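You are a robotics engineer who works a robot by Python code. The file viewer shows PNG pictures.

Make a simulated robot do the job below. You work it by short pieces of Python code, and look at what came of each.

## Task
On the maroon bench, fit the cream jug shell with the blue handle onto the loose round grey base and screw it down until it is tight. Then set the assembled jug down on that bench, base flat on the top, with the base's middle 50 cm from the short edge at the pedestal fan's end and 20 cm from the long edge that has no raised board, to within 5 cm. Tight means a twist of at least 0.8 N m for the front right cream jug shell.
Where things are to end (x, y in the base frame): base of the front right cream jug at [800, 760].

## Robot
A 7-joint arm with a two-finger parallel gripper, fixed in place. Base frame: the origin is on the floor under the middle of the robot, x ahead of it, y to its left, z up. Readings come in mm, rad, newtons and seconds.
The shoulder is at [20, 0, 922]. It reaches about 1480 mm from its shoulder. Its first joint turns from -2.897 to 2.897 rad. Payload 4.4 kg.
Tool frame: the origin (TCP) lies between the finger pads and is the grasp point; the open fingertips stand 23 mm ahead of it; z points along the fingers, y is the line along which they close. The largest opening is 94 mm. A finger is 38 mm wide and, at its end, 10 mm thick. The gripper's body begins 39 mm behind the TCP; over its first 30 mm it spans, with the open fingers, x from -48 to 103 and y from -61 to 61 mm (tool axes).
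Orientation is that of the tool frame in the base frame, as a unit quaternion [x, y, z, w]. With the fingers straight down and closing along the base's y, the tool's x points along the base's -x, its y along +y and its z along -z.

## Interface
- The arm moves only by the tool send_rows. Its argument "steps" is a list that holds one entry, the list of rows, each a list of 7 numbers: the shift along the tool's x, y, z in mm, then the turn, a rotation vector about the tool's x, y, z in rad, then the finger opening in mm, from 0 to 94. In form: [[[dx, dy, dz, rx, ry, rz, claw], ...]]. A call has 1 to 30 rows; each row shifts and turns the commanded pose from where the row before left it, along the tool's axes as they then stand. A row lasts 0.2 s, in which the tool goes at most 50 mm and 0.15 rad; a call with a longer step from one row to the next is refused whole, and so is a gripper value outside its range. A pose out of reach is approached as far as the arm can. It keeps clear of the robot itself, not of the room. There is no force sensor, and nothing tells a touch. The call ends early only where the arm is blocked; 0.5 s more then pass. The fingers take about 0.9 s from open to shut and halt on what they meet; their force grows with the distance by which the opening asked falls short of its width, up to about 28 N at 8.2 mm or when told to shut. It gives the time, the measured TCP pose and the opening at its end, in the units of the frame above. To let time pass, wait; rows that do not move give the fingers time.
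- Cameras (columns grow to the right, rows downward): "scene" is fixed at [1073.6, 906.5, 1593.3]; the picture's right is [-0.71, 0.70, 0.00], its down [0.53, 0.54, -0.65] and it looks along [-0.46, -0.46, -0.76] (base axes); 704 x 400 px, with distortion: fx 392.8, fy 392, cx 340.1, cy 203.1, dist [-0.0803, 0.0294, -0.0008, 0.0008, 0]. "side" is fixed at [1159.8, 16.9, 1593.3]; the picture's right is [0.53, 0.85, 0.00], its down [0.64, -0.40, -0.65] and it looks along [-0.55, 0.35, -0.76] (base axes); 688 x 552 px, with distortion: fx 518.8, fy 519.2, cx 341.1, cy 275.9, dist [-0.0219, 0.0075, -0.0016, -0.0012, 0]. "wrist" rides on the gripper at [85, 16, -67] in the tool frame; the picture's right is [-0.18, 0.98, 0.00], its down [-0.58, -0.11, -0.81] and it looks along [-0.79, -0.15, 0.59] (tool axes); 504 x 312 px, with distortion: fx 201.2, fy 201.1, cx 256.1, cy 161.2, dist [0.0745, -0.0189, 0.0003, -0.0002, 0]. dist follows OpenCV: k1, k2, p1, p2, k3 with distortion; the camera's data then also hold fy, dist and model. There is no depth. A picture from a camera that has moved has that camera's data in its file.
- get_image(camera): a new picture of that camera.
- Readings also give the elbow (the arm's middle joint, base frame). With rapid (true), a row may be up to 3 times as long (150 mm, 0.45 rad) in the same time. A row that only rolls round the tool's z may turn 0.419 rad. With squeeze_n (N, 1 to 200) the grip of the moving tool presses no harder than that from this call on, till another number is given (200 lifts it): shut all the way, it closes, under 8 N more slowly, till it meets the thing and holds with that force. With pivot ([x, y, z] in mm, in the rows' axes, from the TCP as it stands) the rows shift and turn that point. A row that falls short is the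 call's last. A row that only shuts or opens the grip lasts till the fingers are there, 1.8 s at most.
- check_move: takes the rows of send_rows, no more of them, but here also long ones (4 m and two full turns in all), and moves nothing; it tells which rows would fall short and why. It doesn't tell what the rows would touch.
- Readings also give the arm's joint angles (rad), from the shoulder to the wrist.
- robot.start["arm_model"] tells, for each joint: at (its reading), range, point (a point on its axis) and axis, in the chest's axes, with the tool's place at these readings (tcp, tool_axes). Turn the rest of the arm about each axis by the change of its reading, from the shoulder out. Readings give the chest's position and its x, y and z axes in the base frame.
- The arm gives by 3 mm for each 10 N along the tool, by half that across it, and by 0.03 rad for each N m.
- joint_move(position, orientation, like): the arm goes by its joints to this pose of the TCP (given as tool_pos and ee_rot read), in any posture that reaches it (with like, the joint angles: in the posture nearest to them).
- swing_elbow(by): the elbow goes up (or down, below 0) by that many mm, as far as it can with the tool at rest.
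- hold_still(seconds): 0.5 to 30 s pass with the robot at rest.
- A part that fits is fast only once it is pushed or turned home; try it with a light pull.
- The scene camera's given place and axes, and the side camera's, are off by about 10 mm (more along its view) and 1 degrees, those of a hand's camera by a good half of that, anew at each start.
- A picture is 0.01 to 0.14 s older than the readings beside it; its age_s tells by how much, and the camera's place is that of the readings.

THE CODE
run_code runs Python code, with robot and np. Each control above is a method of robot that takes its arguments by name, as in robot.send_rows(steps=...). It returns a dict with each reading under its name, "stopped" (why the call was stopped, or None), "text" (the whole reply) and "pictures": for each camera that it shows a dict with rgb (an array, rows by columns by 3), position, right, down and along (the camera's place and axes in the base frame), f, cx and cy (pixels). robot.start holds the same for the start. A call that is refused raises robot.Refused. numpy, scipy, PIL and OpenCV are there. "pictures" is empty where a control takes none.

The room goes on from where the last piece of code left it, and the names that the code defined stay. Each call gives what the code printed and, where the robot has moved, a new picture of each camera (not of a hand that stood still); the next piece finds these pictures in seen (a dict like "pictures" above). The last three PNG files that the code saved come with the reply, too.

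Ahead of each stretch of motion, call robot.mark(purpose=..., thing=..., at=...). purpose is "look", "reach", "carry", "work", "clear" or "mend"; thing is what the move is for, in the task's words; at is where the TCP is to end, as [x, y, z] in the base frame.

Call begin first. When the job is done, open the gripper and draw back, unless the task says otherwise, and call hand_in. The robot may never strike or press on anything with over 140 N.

Request:
begin()

```text
The code runs in /workdir/runs/start0.
t: 0.0
tool_pos: [376.1, 741.1, 1058.1]
ee_rot: [0.0, 1.0, 0.0, 0.001]
gripper_width: 93.9
joint angles: [-1.122, 0.215, 0.262, 1.662, 0.0, 1.002, 1.122]
elbow: [135.9, 243.4, 1531.8]
chest position: [0.3, -0.0, 922.2]
chest axes: [[1.0, -0.0002, 0.0], [0.0002, 1.0, 0.0], [0.0, 0.0, 1.0]]
at 0 s; pictures: scene, wrist, side
```

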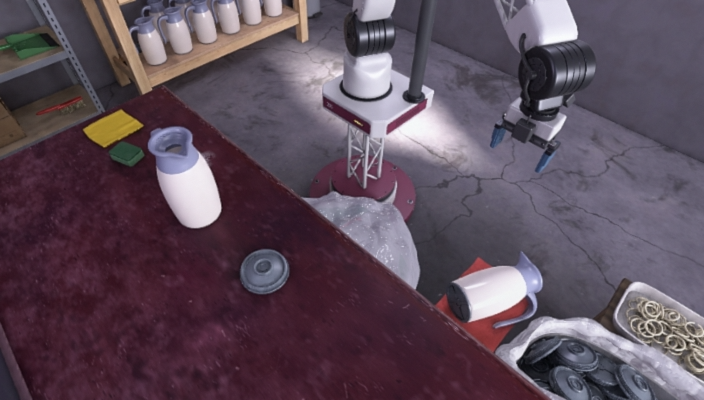

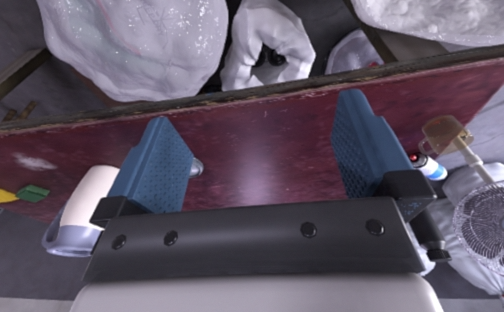

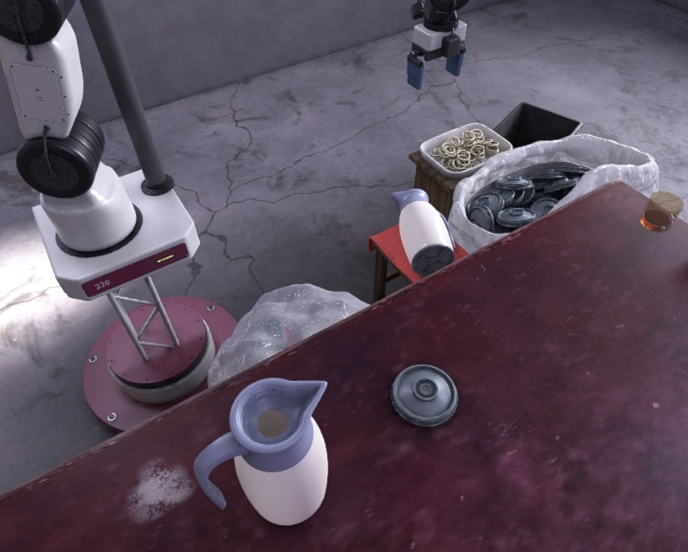

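```python
import numpy as np, cv2
from PIL import Image
s=robot.start
print(s.keys())
for k,v in s.items():
    if k not in('pictures',): print(k,v)
for c,p in s['pictures'].items():
    print(c,{k:(v if k!='rgb' else v.shape) for k,v in p.items()})
def crop(p,box,scale,name):
    im=Image.fromarray(p['rgb'] if isinstance(p,dict) else p).crop(box)
    im=im.resize((int(im.width*scale),int(im.height*scale)),Image.BICUBIC); im.save(name)
P=s['pictures']
crop(P['side'],(170,340,490,550),4,'a.png')
crop(P['scene'],(120,100,320,310),5,'b.png')
crop(P['wrist'],(0,0,504,312),2.5,'c.png')
```

```text
dict_keys(['stopped', 'text', 't', 'tool_pos', 'ee_rot', 'gripper_width', 'joint angles', 'elbow', 'chest position', 'chest axes', 'pictures', 'arm_model'])
stopped None
text t: 0.0
tool_pos: [376.1, 741.1, 1058.1]
ee_rot: [0.0, 1.0, 0.0, 0.001]
gripper_width: 93.9
joint angles: [-1.122, 0.215, 0.262, 1.662, 0.0, 1.002, 1.122]
elbow: [135.9, 243.4, 1531.8]
chest position: [0.3, -0.0, 922.2]
chest axes: [[1.0, -0.0002, 0.0], [0.0002, 1.0, 0.0], [0.0, 0.0, 1.0]]
t 0.0
tool_pos [376.1, 741.1, 1058.1]
ee_rot [0.0, 1.0, 0.0, 0.001]
gripper_width 93.9
joint angles [-1.122, 0.215, 0.262, 1.662, 0.0, 1.002, 1.122]
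elbow [135.9, 243.4, 1531.8]
chest position [0.3, -0.0, 922.2]
chest axes [[1.0, -0.0002, 0.0], [0.0002, 1.0, 0.0], [0.0, 0.0, 1.0]]
arm_model {'at': [-1.12242, 0.21502, 0.26232, 1.66173, 0.00017, 1.00199, 1.12242], 'range': [[-2.86234, 2.86234], [-1.46608, 2.05949], [-0.45379, 1.65806], [0.03491, 2.56563], [-2.86234, 2.86234], [-2.00713, 2.00713], [-3.00197, 3.00197]], 'point': [[20.0, 0.0, -221.9], [20.0, 0.0, 0.0], [51.3, 65.0, 330.2], [137.4, 244.1, 607.9], [221.8, 419.5, 541.7], [376.8, 741.8, 313.3], [376.8, 741.8, 243.3]], 'axis': [[0.0, 0.0, -1.0], [-0.9012, 0.4334, 0.0], [-0.9012, 0.4334, 0.0], [-0.9012, 0.4334, 0.0], [0.3653, 0.7595, -0.5383], [-0.9012, 0.4335, 0.0001], [0.0001, 0.0004, -1.0]], 'slides': [False, False, False, False, False, False, False], 'tcp': [376.8, 741.9, 136.3], 'tool_axes': [[-1.0, -0.0001, -0.0001], [-0.0001, 1.0, 0.0004], [0.0001, 0.0004, -1.0]]}
scene {'position': array([1073.6,  906.5, 1593.3]), 'right': array([-0.7119,  0.7023,  0.    ]), 'down': array([ 0.5328,  0.5401, -0.6515]), 'along': array([-0.4575, -0.4638, -0.7586]), 'f': 392.8, 'cx': 340.1, 'cy': 203.1, 'fy': 392.0, 'dist': array([-0.0803,  0.0294, -0.0008,  0.0008,  0.    ]), 'model': 'radial', 'age_s': 0.127, 'rgb': (400, 704, 3)}
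wrist {'position': array([ 293.1,  757.5, 1127.1]), 'right': array([1.834e-01, 9.831e-01, 3.000e-04]), 'down': array([ 0.5806, -0.1086,  0.8069]), 'along': array([ 0.7933, -0.1478, -0.5907]), 'f': 201.2, 'cx': 256.1, 'cy': 161.2, 'fy': 201.1, 'dist': array([ 0.0745, -0.0189,  0.0003, -0.0002,  0.    ]), 'model': 'radial', 'age_s': 0.137, 'rgb': (312, 504, 3)}
side {'position': array([1159.8,   16.9, 1593.3]), 'right': array([0.534 , 0.8455, 0.    ]), 'down': array([ 0.6399, -0.4041, -0.6536]), 'along': array([-0.5526,  0.349 , -0.7568]), 'f': 518.8, 'cx': 341.1, 'cy': 275.9, 'fy': 519.2, 'dist': array([-0.0219,  0.0075, -0.0016, -0.0012,  0.    ]), 'model': 'radial', 'age_s': 0.118, 'rgb': (552, 688, 3)}
at 0 s; pictures: a.png, b.png, c.png
```

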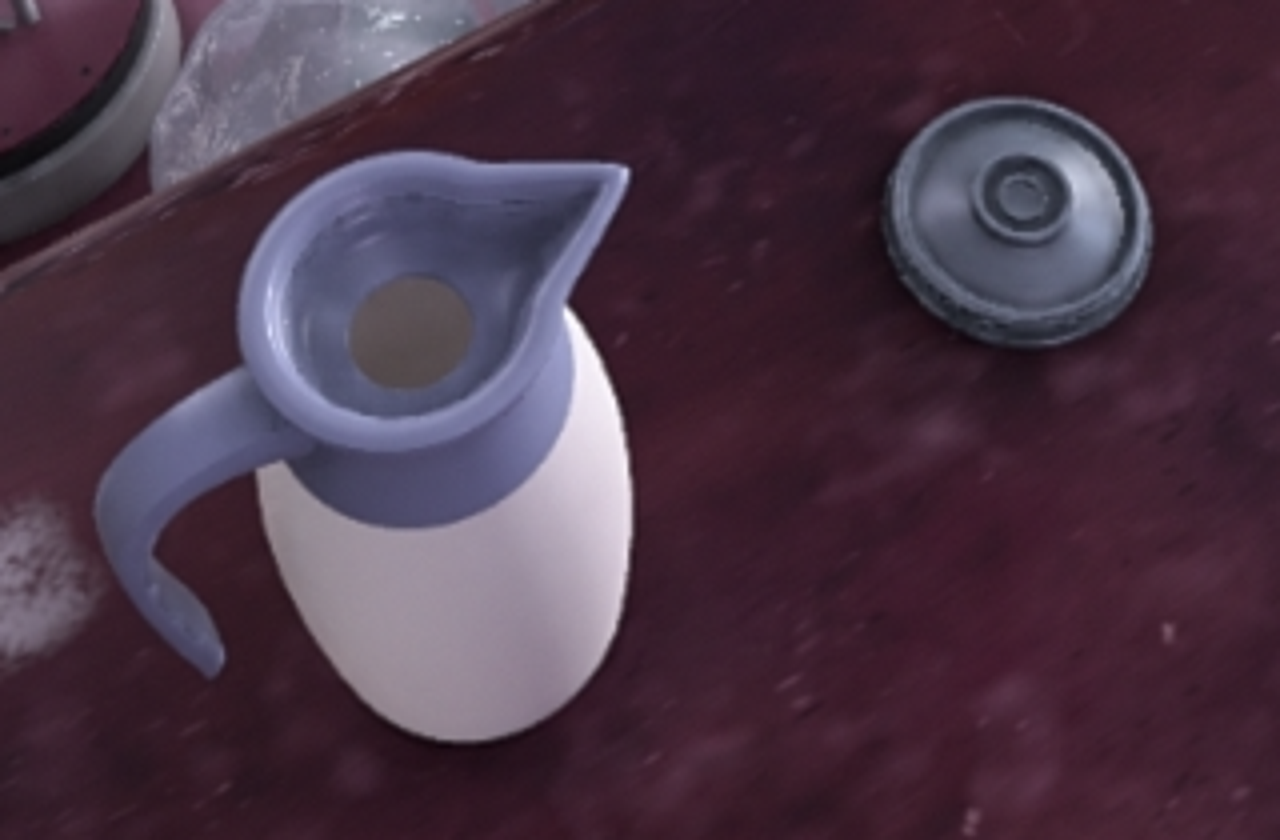

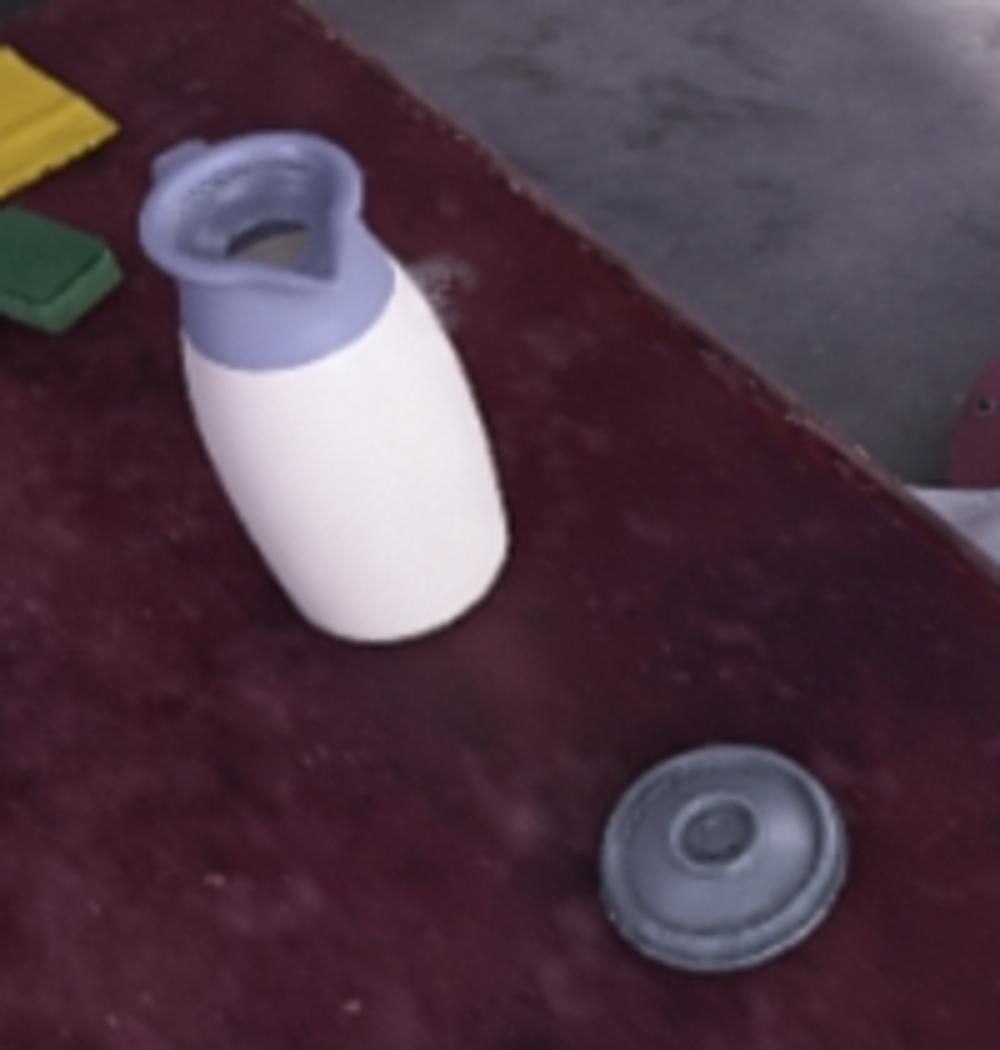

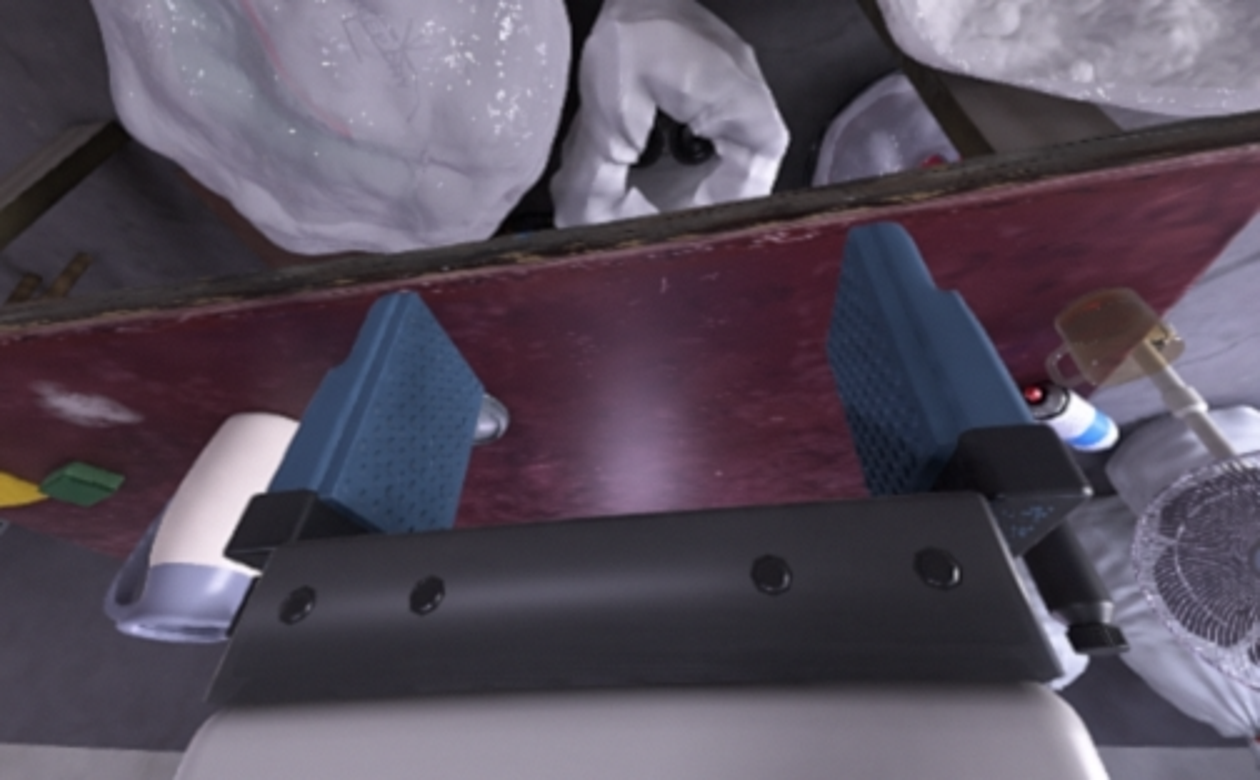

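```python
from scipy.spatial.transform import Rotation as Rot
from scipy.optimize import least_squares
def K(p): return np.array([[p['f'],0,p['cx']],[0,p.get('fy',p['f']),p['cy']],[0,0,1]])
def Rc(p):
    M=np.array([p['right'],p['down'],p['along']],float); u,_,vt=np.linalg.svd(M); return u@vt
def ray(p,uv):
    n=cv2.undistortPoints(np.array([[uv]],float),K(p),np.array(p['dist']))[0,0]
    d=Rc(p).T@np.array([n[0],n[1],1]); return d/np.linalg.norm(d)
def proj(p,X):
    X=np.atleast_2d(np.array(X,float)); Y=(X-p['position'])@Rc(p).T
    return cv2.projectPoints(Y,np.zeros(3),np.zeros(3),K(p),np.array(p['dist']))[0][:,0]
def onz(p,uv,z):
    d=ray(p,uv); return p['position']+d*(z-p['position'][2])/d[2]
def tri(obs):
    A=np.zeros((3,3));b=np.zeros(3)
    for p,uv in obs:
        d=ray(p,uv);M=np.eye(3)-np.outer(d,d);A+=M;b+=M@p['position']
    X=np.linalg.solve(A,b)
    return X.round(1),[ (proj(p,X)[0]-uv).round(1) for p,uv in obs]
sd=lambda x,y:(170+(x+.5)/4-.5,340+(y+.5)/4-.5)
sc=lambda x,y:(120+(x+.5)/5-.5,100+(y+.5)/5-.5)
S,C,W=P['side'],P['scene'],P['wrist']
print('base knob',tri([(S,sd(1022,197)),(C,sc(716,830))]))
print('base mid',tri([(S,sd(1018,222)),(C,sc(723,857))]))
print('spout',tri([(S,sd(624,170)),(C,sc(334,284))]))
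print('rim ctr',tri([(S,sd(400,300)),(C,sc(250,208))]))
crop(C,(0,0,704,400),2,'a.png');crop(S,(0,0,688,552),2,'b.png')
crop(C,(420,230,580,350),7,'c.png')
```

```text
base knob (array([847.1, 395.6, 738. ]), [array([-0.8, -1.1]), array([-0.6,  0.8])])
base mid (array([847.8, 396.6, 713.8]), [array([-0.8, -1. ]), array([-0.6,  0.7])])
spout (array([859.4, 182. , 982.9]), [array([-0.3, -0.4]), array([-0.2,  0.2])])
rim ctr (array([859.5,  98.6, 979. ]), [array([-0.2, -0.3]), array([-0.1,  0.2])])
at 0 s; pictures: a.png, b.png, c.png
```

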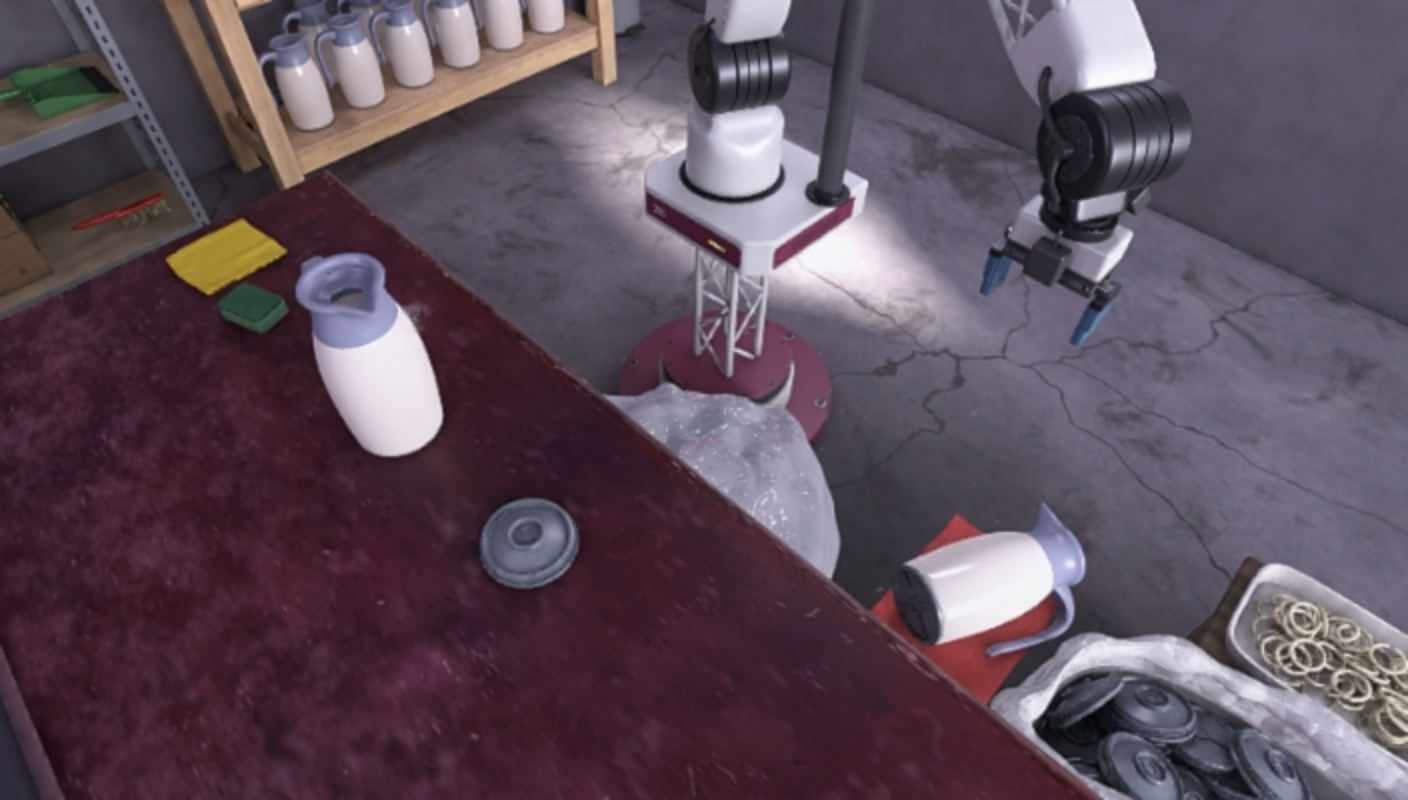

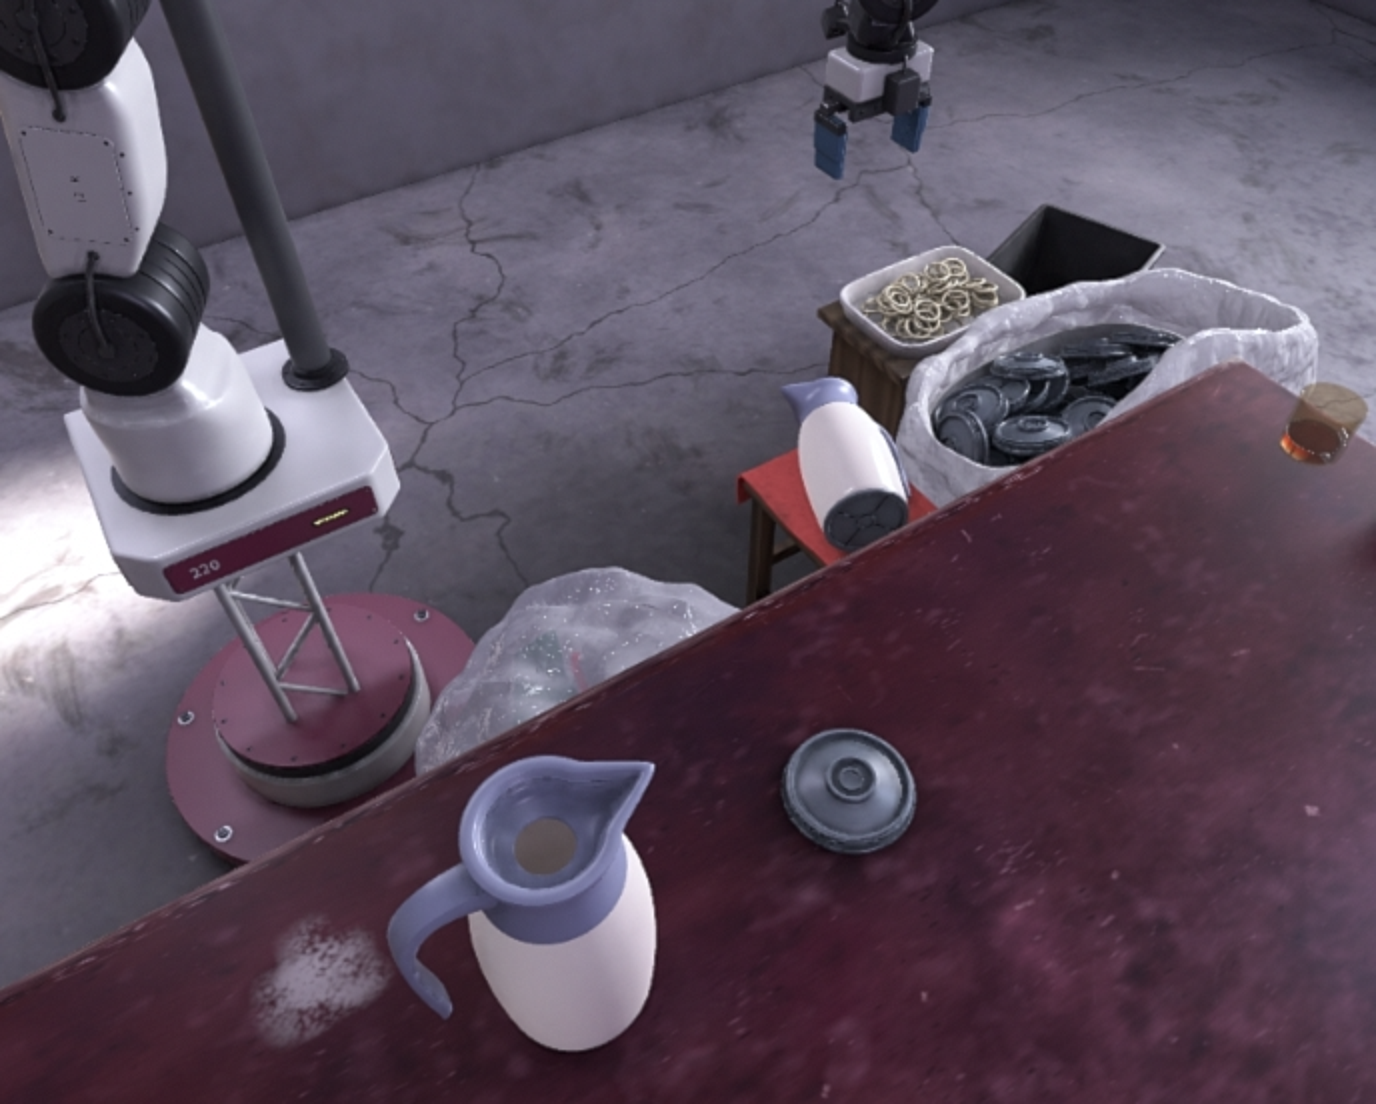

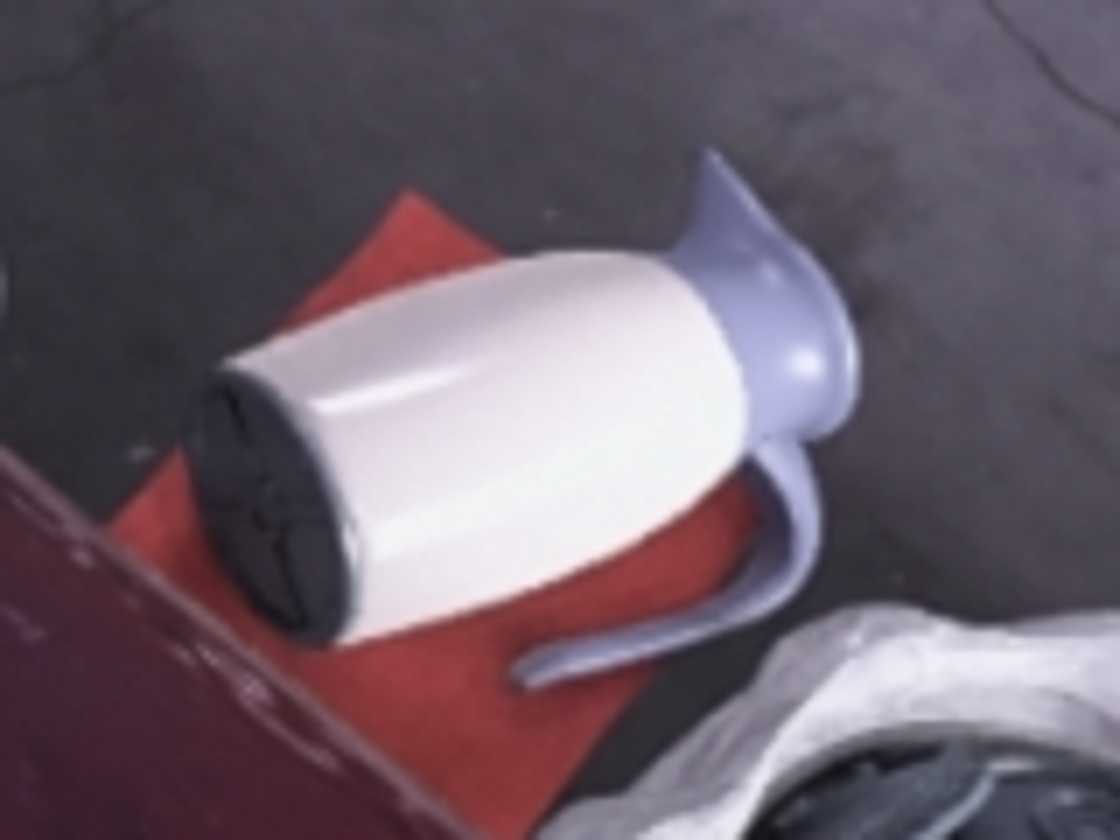

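```python
from PIL import ImageDraw
def gridcrop(p,box,scale,name,step=10,pts=None,gain=1):
    a=p['rgb'] if isinstance(p,dict) else p
    a=np.clip(a.astype(float)*gain,0,255).astype(np.uint8)
    im=Image.fromarray(a).crop(box)
    im=im.resize((int(im.width*scale),int(im.height*scale)),Image.LANCZOS)
    d=ImageDraw.Draw(im)
    if step:
        for x in range((box[0]//step+1)*step,box[2],step):
            X=(x-box[0]+.5)*scale; d.line([X,0,X,8],fill='yellow'); d.text((X+2,8),str(x),fill='yellow')
        for y in range((box[1]//step+1)*step,box[3],step):
            Y=(y-box[1]+.5)*scale; d.line([0,Y,8,Y],fill='yellow'); d.text((10,Y-5),str(y),fill='yellow')
    if pts is not None:
        for q,col in pts:
            for u,v in np.atleast_2d(q):
                X=(u-box[0]+.5)*scale;Y=(v-box[1]+.5)*scale; d.ellipse([X-1.3,Y-1.3,X+1.3,Y+1.3],fill=col)
    im.save(name)
a=robot.get_image(camera='side')['pictures']['side']
print(np.abs(a['rgb'].astype(int)-S['rgb']).mean())
def avg(cam,n=8):
    ps=[robot.get_image(camera=cam)['pictures'][cam] for i in range(n)]
    q=dict(ps[0]); q['rgb']=np.mean([p['rgb'] for p in ps],0).round().astype(np.uint8); return q
S0,C0,W0=avg('side'),avg('scene'),avg('wrist')
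gridcrop(S0,(185,370,345,530),7,'a.png')
gridcrop(C0,(135,115,245,235),9,'b.png')
gridcrop(W0,(30,150,140,270),9,'c.png')
```

```text
0.8089215748230536
at 0 s; pictures: a.png, b.png, c.png
```

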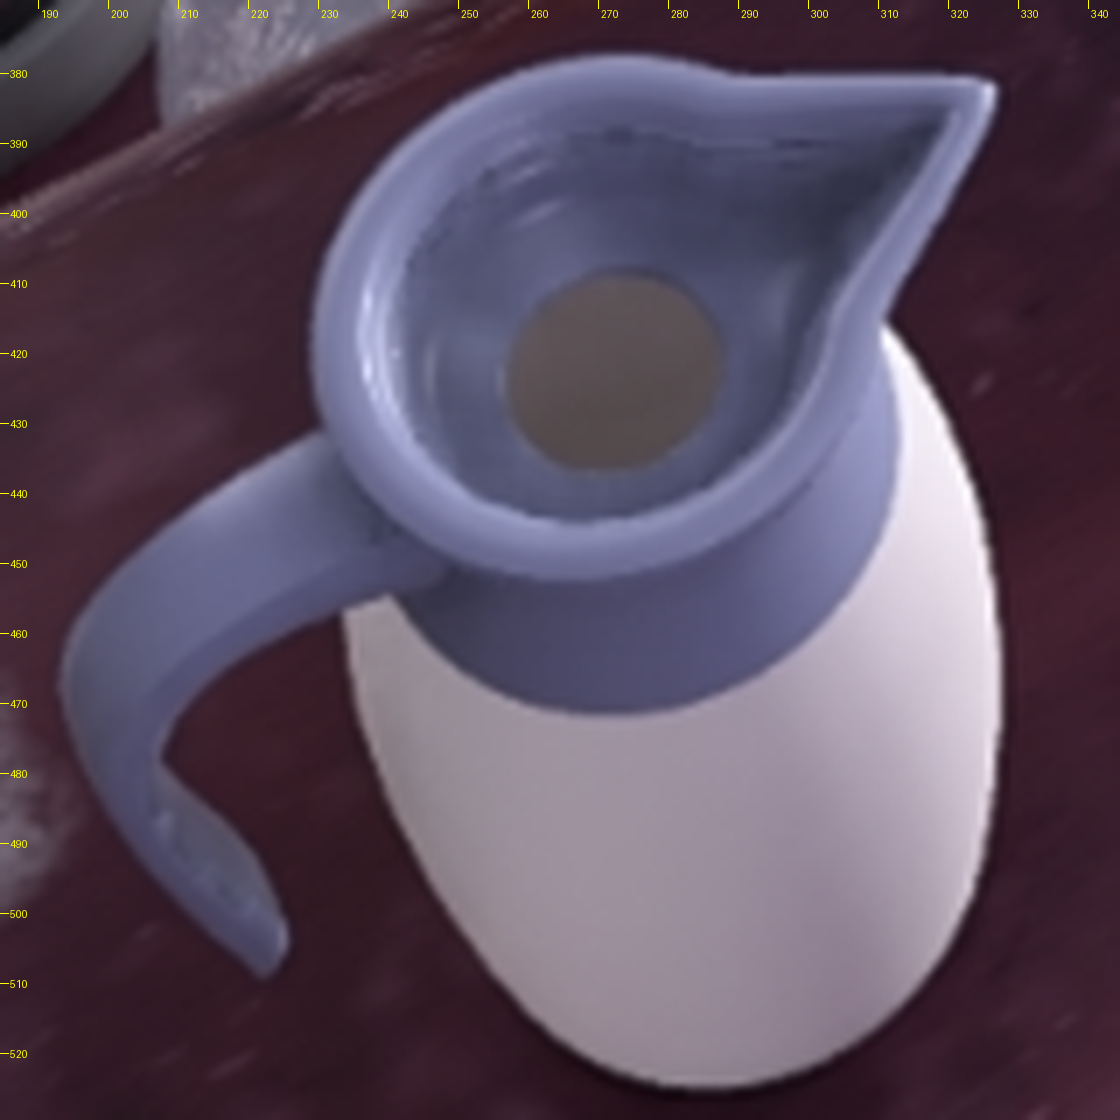

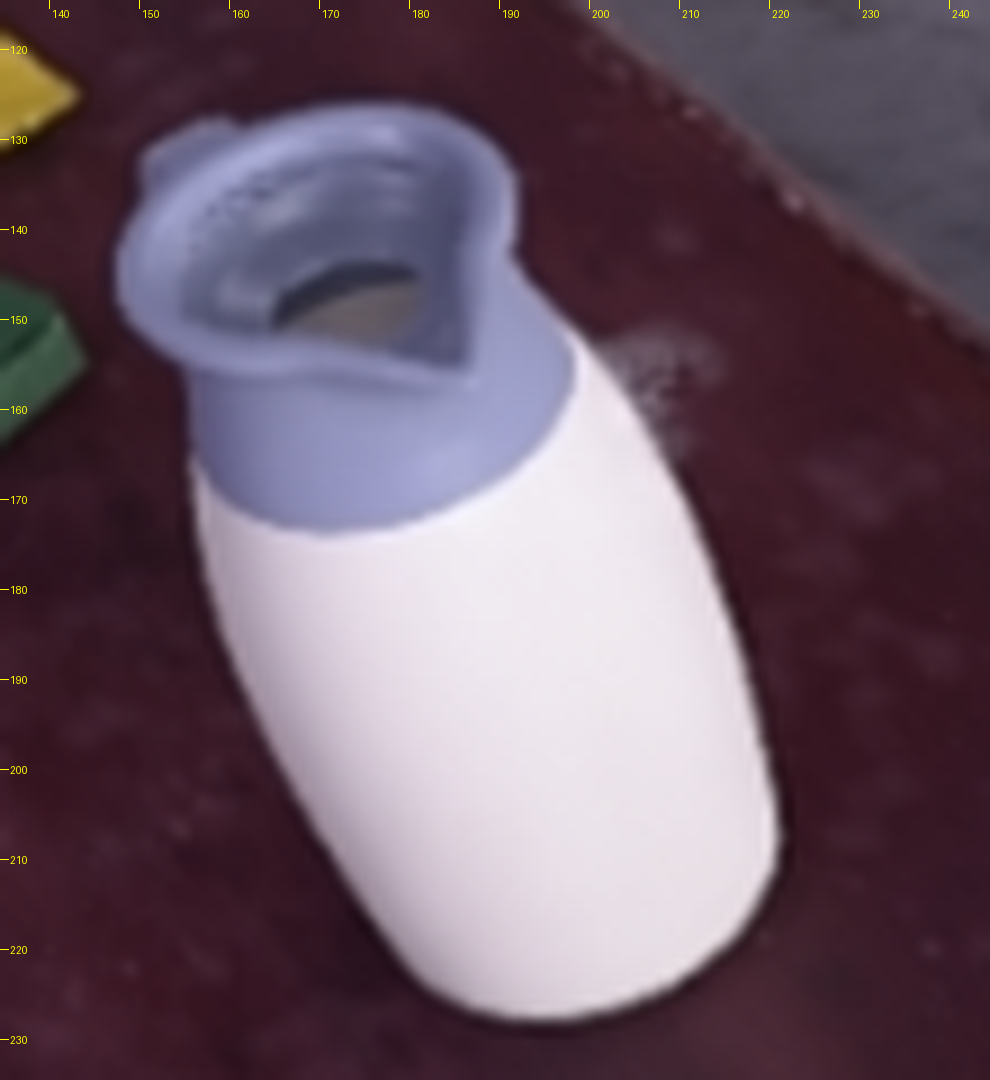

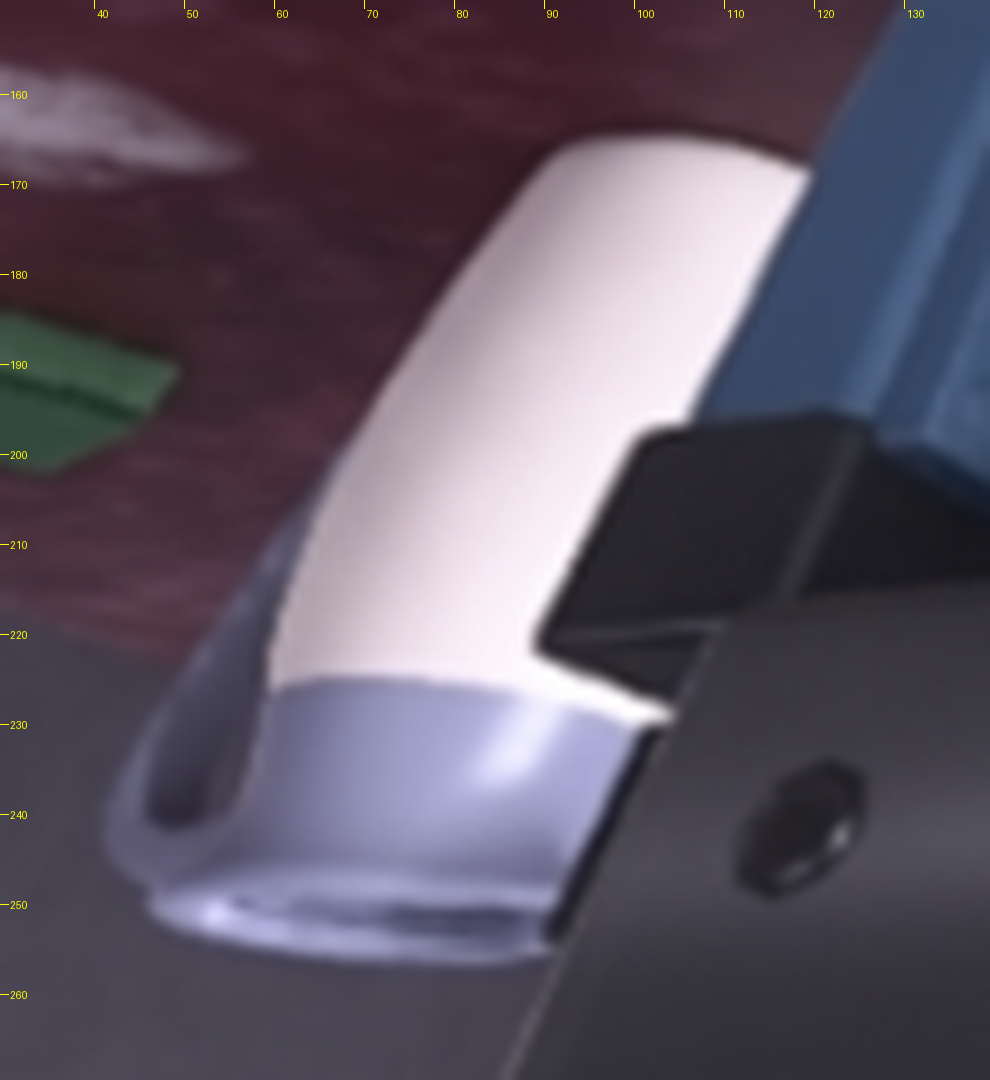

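```python
def un(box,scale,L): return np.array([(box[0]+x/scale-.5,box[1]+y/scale-.5) for x,y in L])
fS=lambda L:un((185,370),7,L); fC=lambda L:un((135,115),9,L); fW=lambda L:un((30,150),9,L)
J={'rim':{'side':fS([(311,340),(325,410),(360,480),(420,535),(490,568),(570,580),(660,565),(740,525),(330,255),(370,180),(440,115),(520,72),(620,55),(700,64)]),
 'scene':fC([(116,270),(135,220),(180,170),(250,125),(320,106),(390,101),(460,118),(505,160),(517,205),(135,322),(180,357)])},
 'border':{'side':fS([(390,597),(440,655),(520,700),(610,716),(700,700),(790,655),(860,575),(895,490),(902,430),(893,370)]),
 'scene':fC([(195,465),(215,500),(260,523),(330,536),(410,525),(490,485),(550,430),(577,375),(570,335)])},
 'bottom':{'side':fS([(560,1037),(640,1078),(710,1089),(800,1072),(880,1025),(940,960)]),
 'scene':fC([(430,990),(480,1012),(545,1021),(620,1010),(700,975),(755,915),(779,850)])},
 'hole':{'side':fS([(507,375),(540,300),(625,267),(700,300),(724,360),(690,435),(600,472),(530,440)]),
 'scene':fC([(272,318),(300,282),(340,266),(385,260),(415,266)])}}
cams={'side':S0,'scene':C0}
def cres(cam,pts,c,r):
    return np.array([np.linalg.norm(onz(cam,u,c[2])[:2]-c[:2])-r for u in pts])
for k,o in J.items():
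    f=lambda x:np.concatenate([cres(cams[c],o[c],x[:3],x[3]) for c in o])
    r=least_squares(f,[860,100,900,50]); print(k,r.x.round(1),np.std(r.fun).round(2))
gridcrop(S0,(385,357,465,435),12,'a.png',gain=1.4)
gridcrop(C0,(232,242,297,302),15,'b.png',gain=1.4)
gridcrop(S0,(395,0,480,100),10,'c.png',gain=1.5)
```

```text
rim [859.5  99.9 984.3  52.1] 1.83
border [858.9  99.8 921.   53.3] 0.6
bottom [858.6 102.1 716.1  64. ] 0.75
hole [858.7 100.1 954.9  20.7] 0.84
at 0 s; pictures: a.png, b.png, c.png
```

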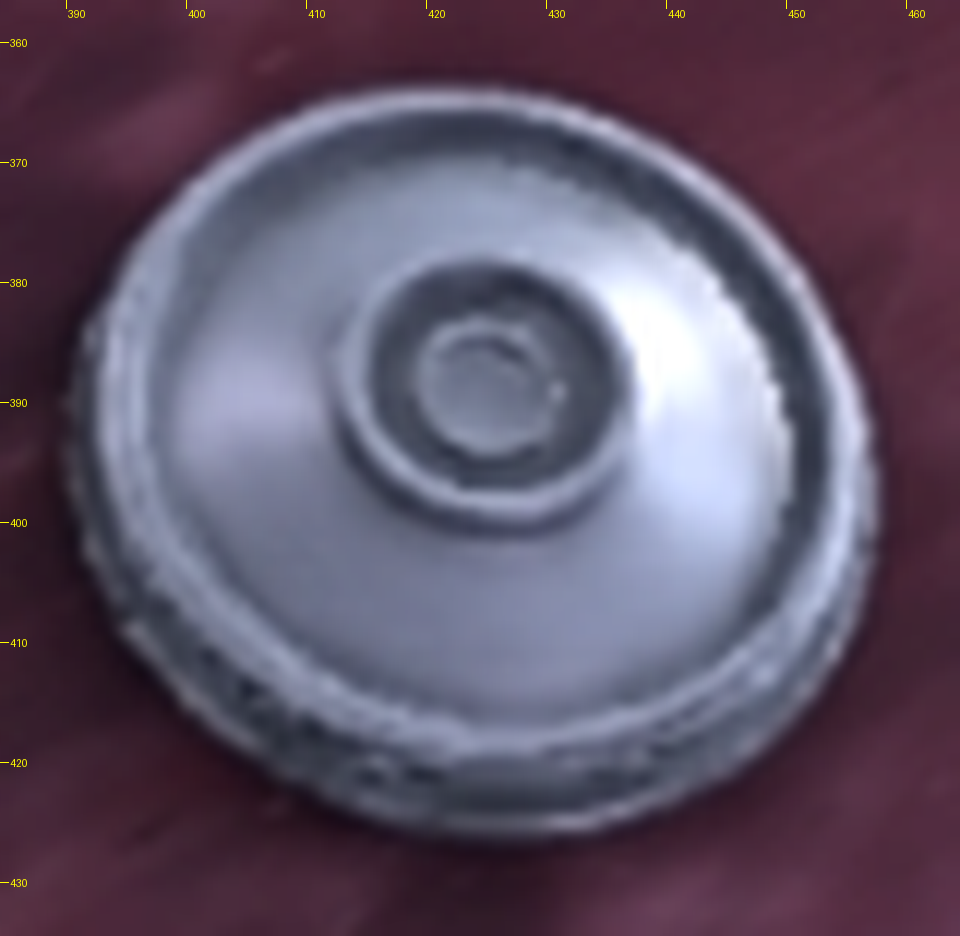

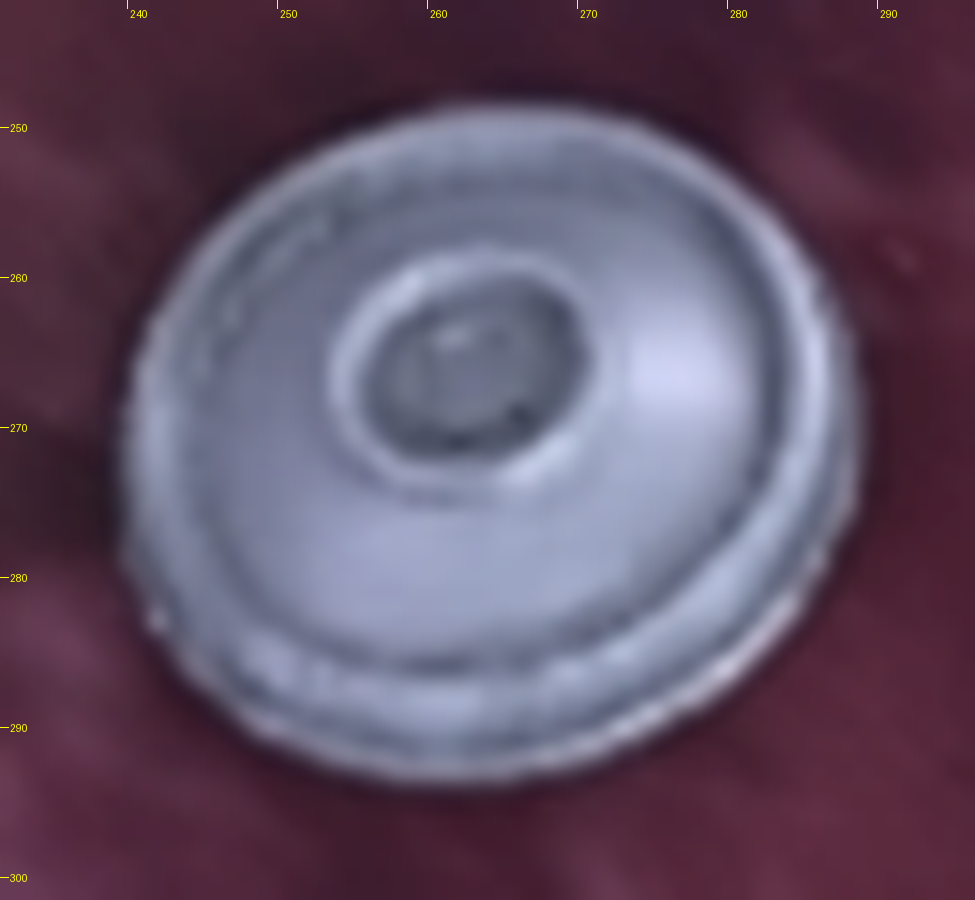

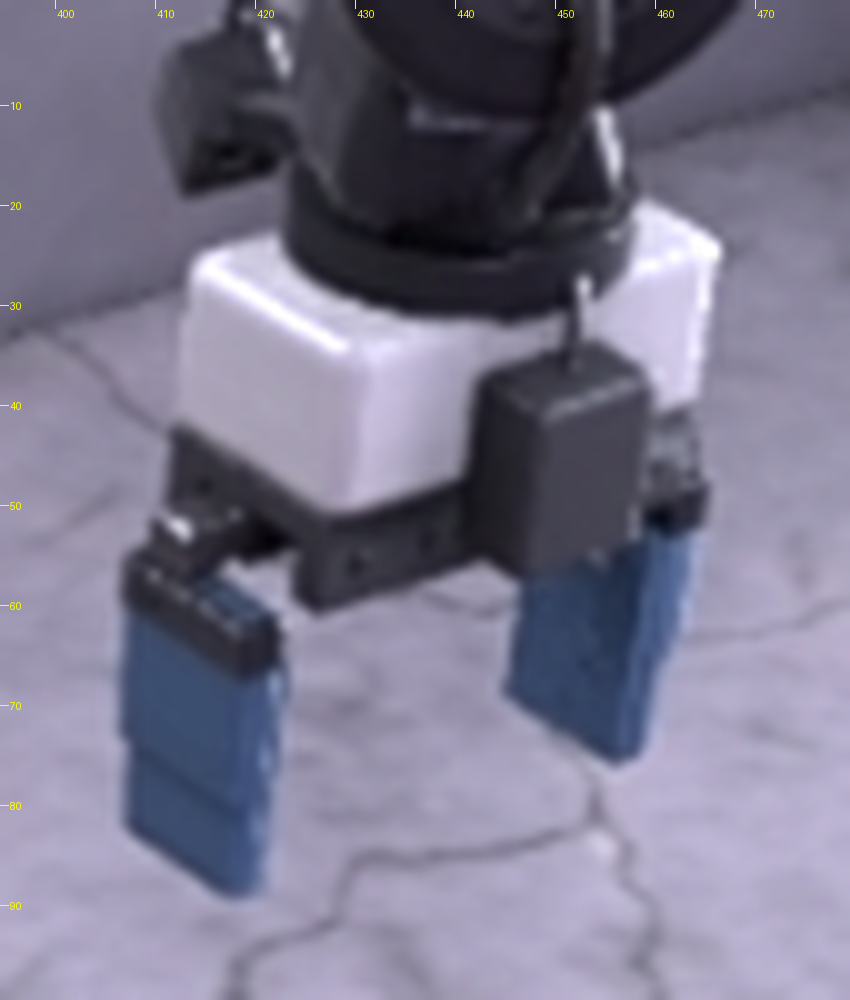

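```python
gS=lambda L:un((385,357),12,L); gC=lambda L:un((232,242),15,L)
B={'ring':{'side':gS([(103,400),(125,300),(200,185),(320,110),(450,88),(580,110),(720,190),(820,310),(860,440),(835,590),(740,690),(620,745),(500,758),(350,725),(220,645),(130,530)]),
 'scene':gC([(135,400),(180,270),(280,175),(400,118),(520,102),(640,125),(750,195),(815,300),(825,400)])},
 'flange':{'side':gS([(68,400),(85,540),(130,635),(230,745),(360,818),(500,840),(640,812),(770,735),(855,610),(877,500)]),
 'scene':gC([(122,500),(150,620),(250,730),(350,770),(460,785),(580,768),(700,705),(800,605),(855,500),(864,420)])},
 'boss':{'side':gS([(350,380),(385,290),(480,258),(580,290),(627,380),(595,470),(500,508),(400,470)]),
 'scene':gC([(342,380),(390,295),(490,258),(570,285),(597,360),(560,440),(460,480),(375,452)])}}
for k,o in B.items():
    f=lambda x:np.concatenate([cres(cams[c],o[c],x[:3],x[3]) for c in o])
    r=least_squares(f,[850,400,720,50]); print(k,r.x.round(1),np.std(r.fun).round(2))
def pose(r): return np.array(r['tool_pos'],float),Rot.from_quat(r['ee_rot']).as_matrix()
def fingerpts(r):
    p,R=pose(r);w=r['gripper_width']/2
    L=[]
    for s_ in(-1,1):
        for x in(-19,19):
            for y in (w,w+10):
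                L.append([x,s_*y,23])
    return p+np.array(L)@R.T
F=fingerpts(robot.start)
gridcrop(S0,(395,30,480,100),10,'a.png',gain=1.5,pts=[(proj(S0,F),'red')])
gridcrop(C0,(480,100,580,180),10,'b.png',gain=1.5,pts=[(proj(C0,F),'red')])
gridcrop(W0,(80,70,440,260),3.5,'c.png',gain=1.3,step=20,pts=[(proj(W0,F),'red')])
```

```text
ring [847.6 395.6 729.6  58.6] 1.9
flange [846.9 397.3 712.1  63.4] 0.8
boss [846.8 396.4 738.1  21.6] 1.32
at 0 s; pictures: a.png, b.png, c.png
```

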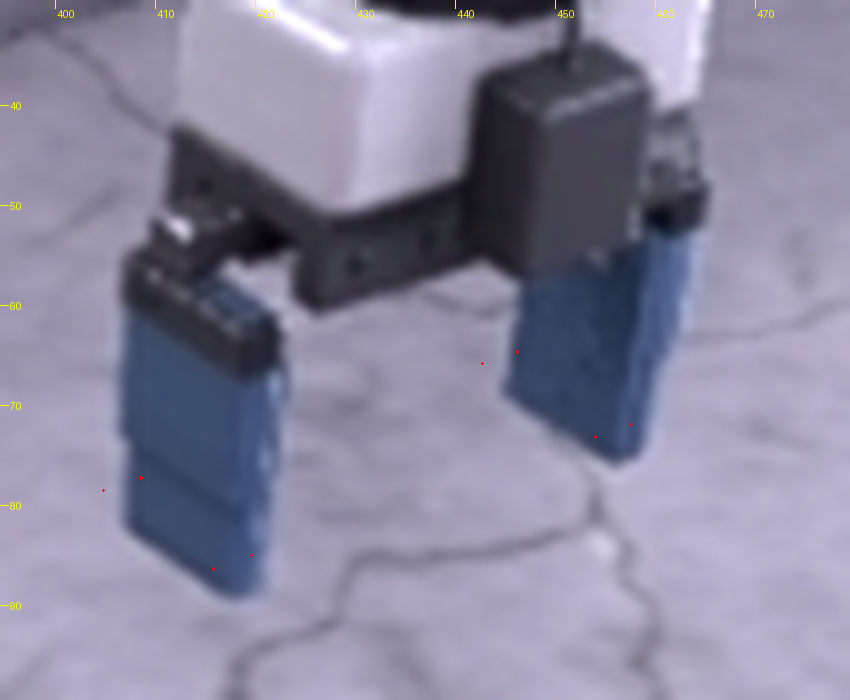

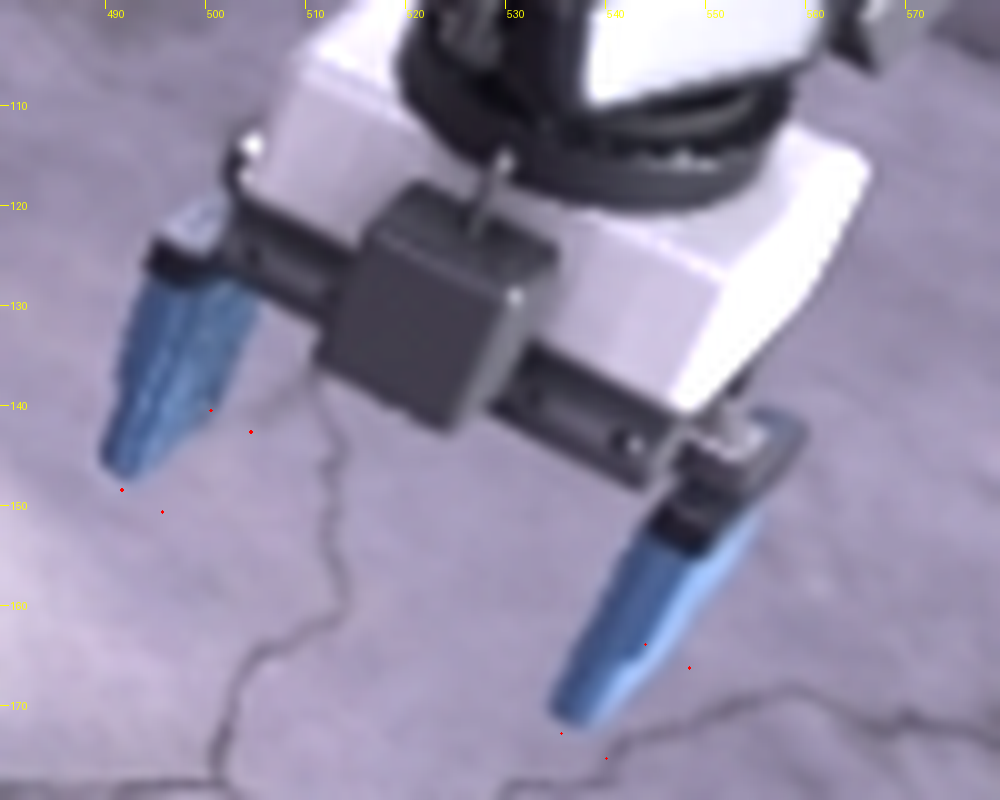

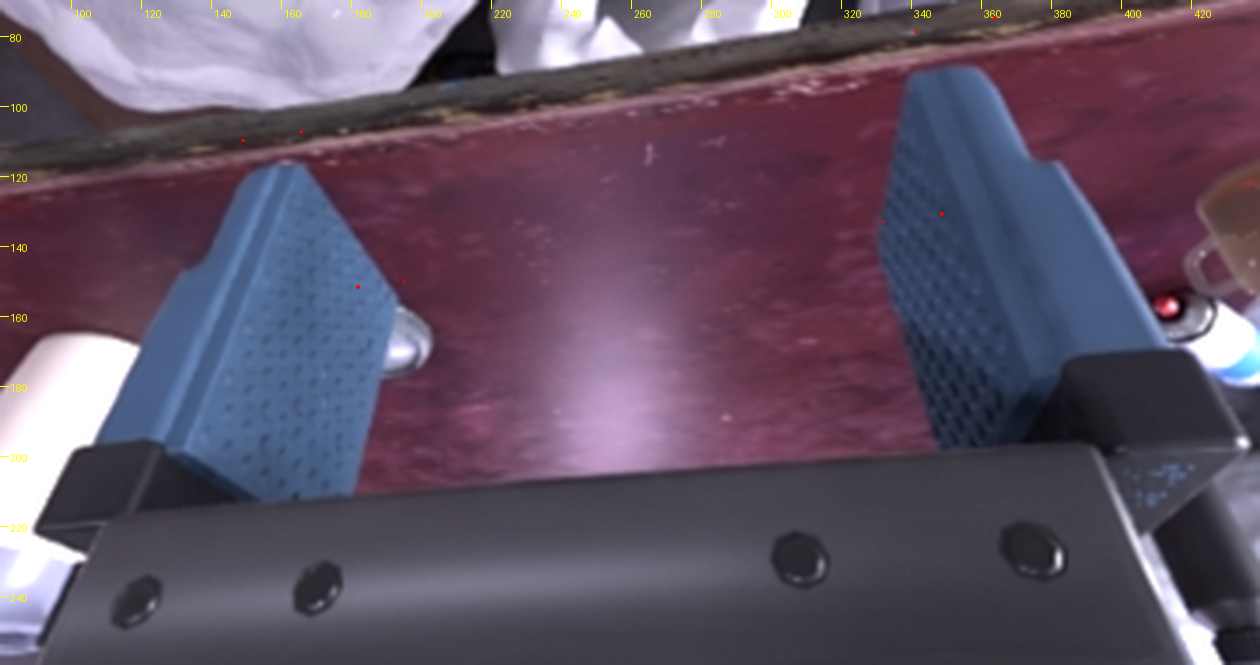

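```python
o={'side':fS([(400,300),(420,240),(480,180),(560,143),(620,133),(690,140)]),'scene':fC([(185,260),(215,215),(280,178),(350,160),(415,165)])}
f=lambda x:np.concatenate([cres(cams[c],o[c],np.array([859,100,x[0]]),x[1]) for c in o])
r=least_squares(f,[970,36]);print('inner wall top',r.x,r.fun.round(1))
o2=fS([(410,440),(470,500),(570,522),(670,505),(760,455),(815,380)])
for z in(975,980,984): print(z,cres(S0,o2,np.array([859,100,z]),0).round(1))
R0=Rot.from_quat([0,1,0,0]).as_matrix()
def Ryaw(psi): return Rot.from_euler('z',psi).as_matrix()@R0
cmd={'p':pose(robot.start)[0],'R':pose(robot.start)[1],'w':94}
def rows_for(poses):
    p,R=cmd['p'].copy(),cmd['R'].copy();rows=[]
    for q,Q,w in poses:
        rows.append([float(v) for v in (*(R.T@(q-p)),*Rot.from_matrix(R.T@Q).as_rotvec(),w)]);p,R=q,Q
    return rows
log=[]
def show(r):
    p,R=pose(r)
    e=Rot.from_matrix(R@cmd['R'].T).as_rotvec()
    print('t',r['t'],'stopped',r['stopped'],'p',p,'dp',(p-cmd['p']).round(1),'drot',e.round(4),'w',r['gripper_width'],'q',r['joint angles'])
def go(poses):
    rows=rows_for(poses)
    r=robot.send_rows(steps=[rows])
    cmd.update(p=np.array(poses[-1][0],float),R=poses[-1][1],w=poses[-1][2]); log.append((dict(cmd),{k:v for k,v in r.items() if k!='pictures'}))
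    show(r); return r
def ease(n,a=0.25):
    t=(np.arange(n)+.5)/n; v=np.minimum(1,np.minimum(t,1-t)/a); v=np.sin(v*np.pi/2); return np.cumsum(v)/v.sum()
p0=cmd['p'].copy();pA=np.array([859,100,1085.])
path=[]
for u in ease(22):
    p=p0+(pA-p0)*u; p[2]+=25*np.sin(np.pi*u**1.5)
    path.append((p,Ryaw(np.pi/2*u),94+(26-94)*u))
rows=rows_for(path);print(np.linalg.norm(np.array(rows)[:,:3],axis=1).max())
print(robot.check_move(steps=[rows])['text'])
```

```text
inner wall top [977.14538565  37.10816433] [-0.   0.5 -0.5 -1.  -0.5  0.6 -0.3 -0.1 -0.8  0.5  1.6]
975 [40.  40.3 38.9 38.7 40.3 41.4]
980 [40.6 41.7 40.9 40.9 42.1 42.5]
984 [41.2 42.9 42.6 42.7 43.6 43.5]
44.76124399390511
every row is in reach
at 0 s; pictures: scene, wrist, side
```

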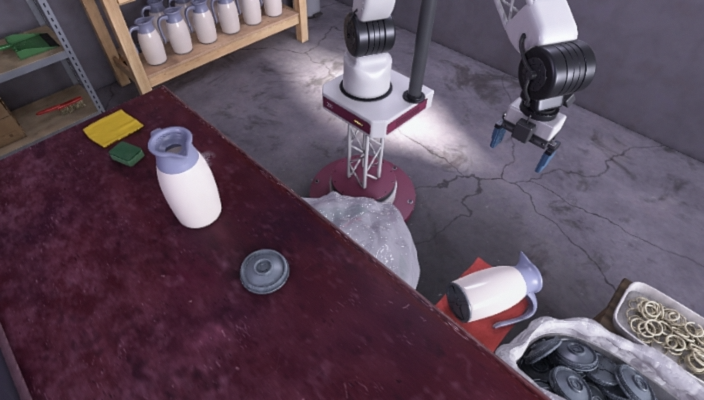

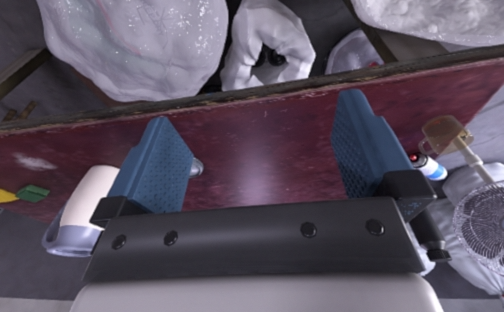

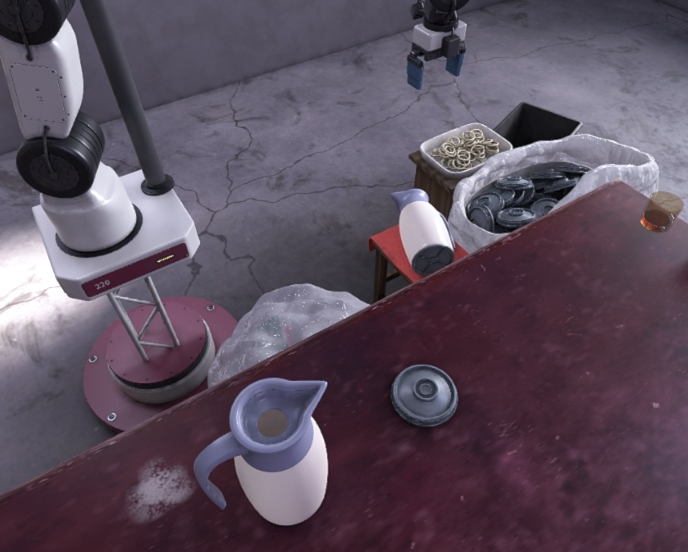

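```python
pA=np.array([859,100,1055.])
path=[]
for u in ease(22):
    p=p0+(pA-p0)*u; p[2]+=45*np.sin(np.pi*u**2)
    path.append((p,Ryaw(np.pi/2*u),94+(26-94)*u))
robot.mark(purpose='reach',thing='cream jug shell with the blue handle',at=pA.tolist())
rA=go(path)
S1,C1,W1=avg('side'),avg('scene'),avg('wrist')
F=fingerpts(rA)
gridcrop(S1,(200,300,350,470),6,'a.png',gain=1.4,pts=[(proj(S1,F),'red')])
gridcrop(C1,(115,70,225,180),9,'b.png',gain=1.3,pts=[(proj(C1,F),'red')])
gridcrop(W1,(150,0,370,220),5,'c.png',gain=1.2,step=20,pts=[(proj(W1,F),'red')])
```

```text
t 5.5 stopped None p [ 859.3  100.8 1055.8] dp [0.3 0.8 0.8] drot [ 0.0014  0.0014 -0.0028] w 30.9 q [-0.119, 0.065, 0.628, 1.379, 0.002, 1.072, -1.45]
at 6 s; pictures: scene, wrist, side, a.png, b.png, c.png
```

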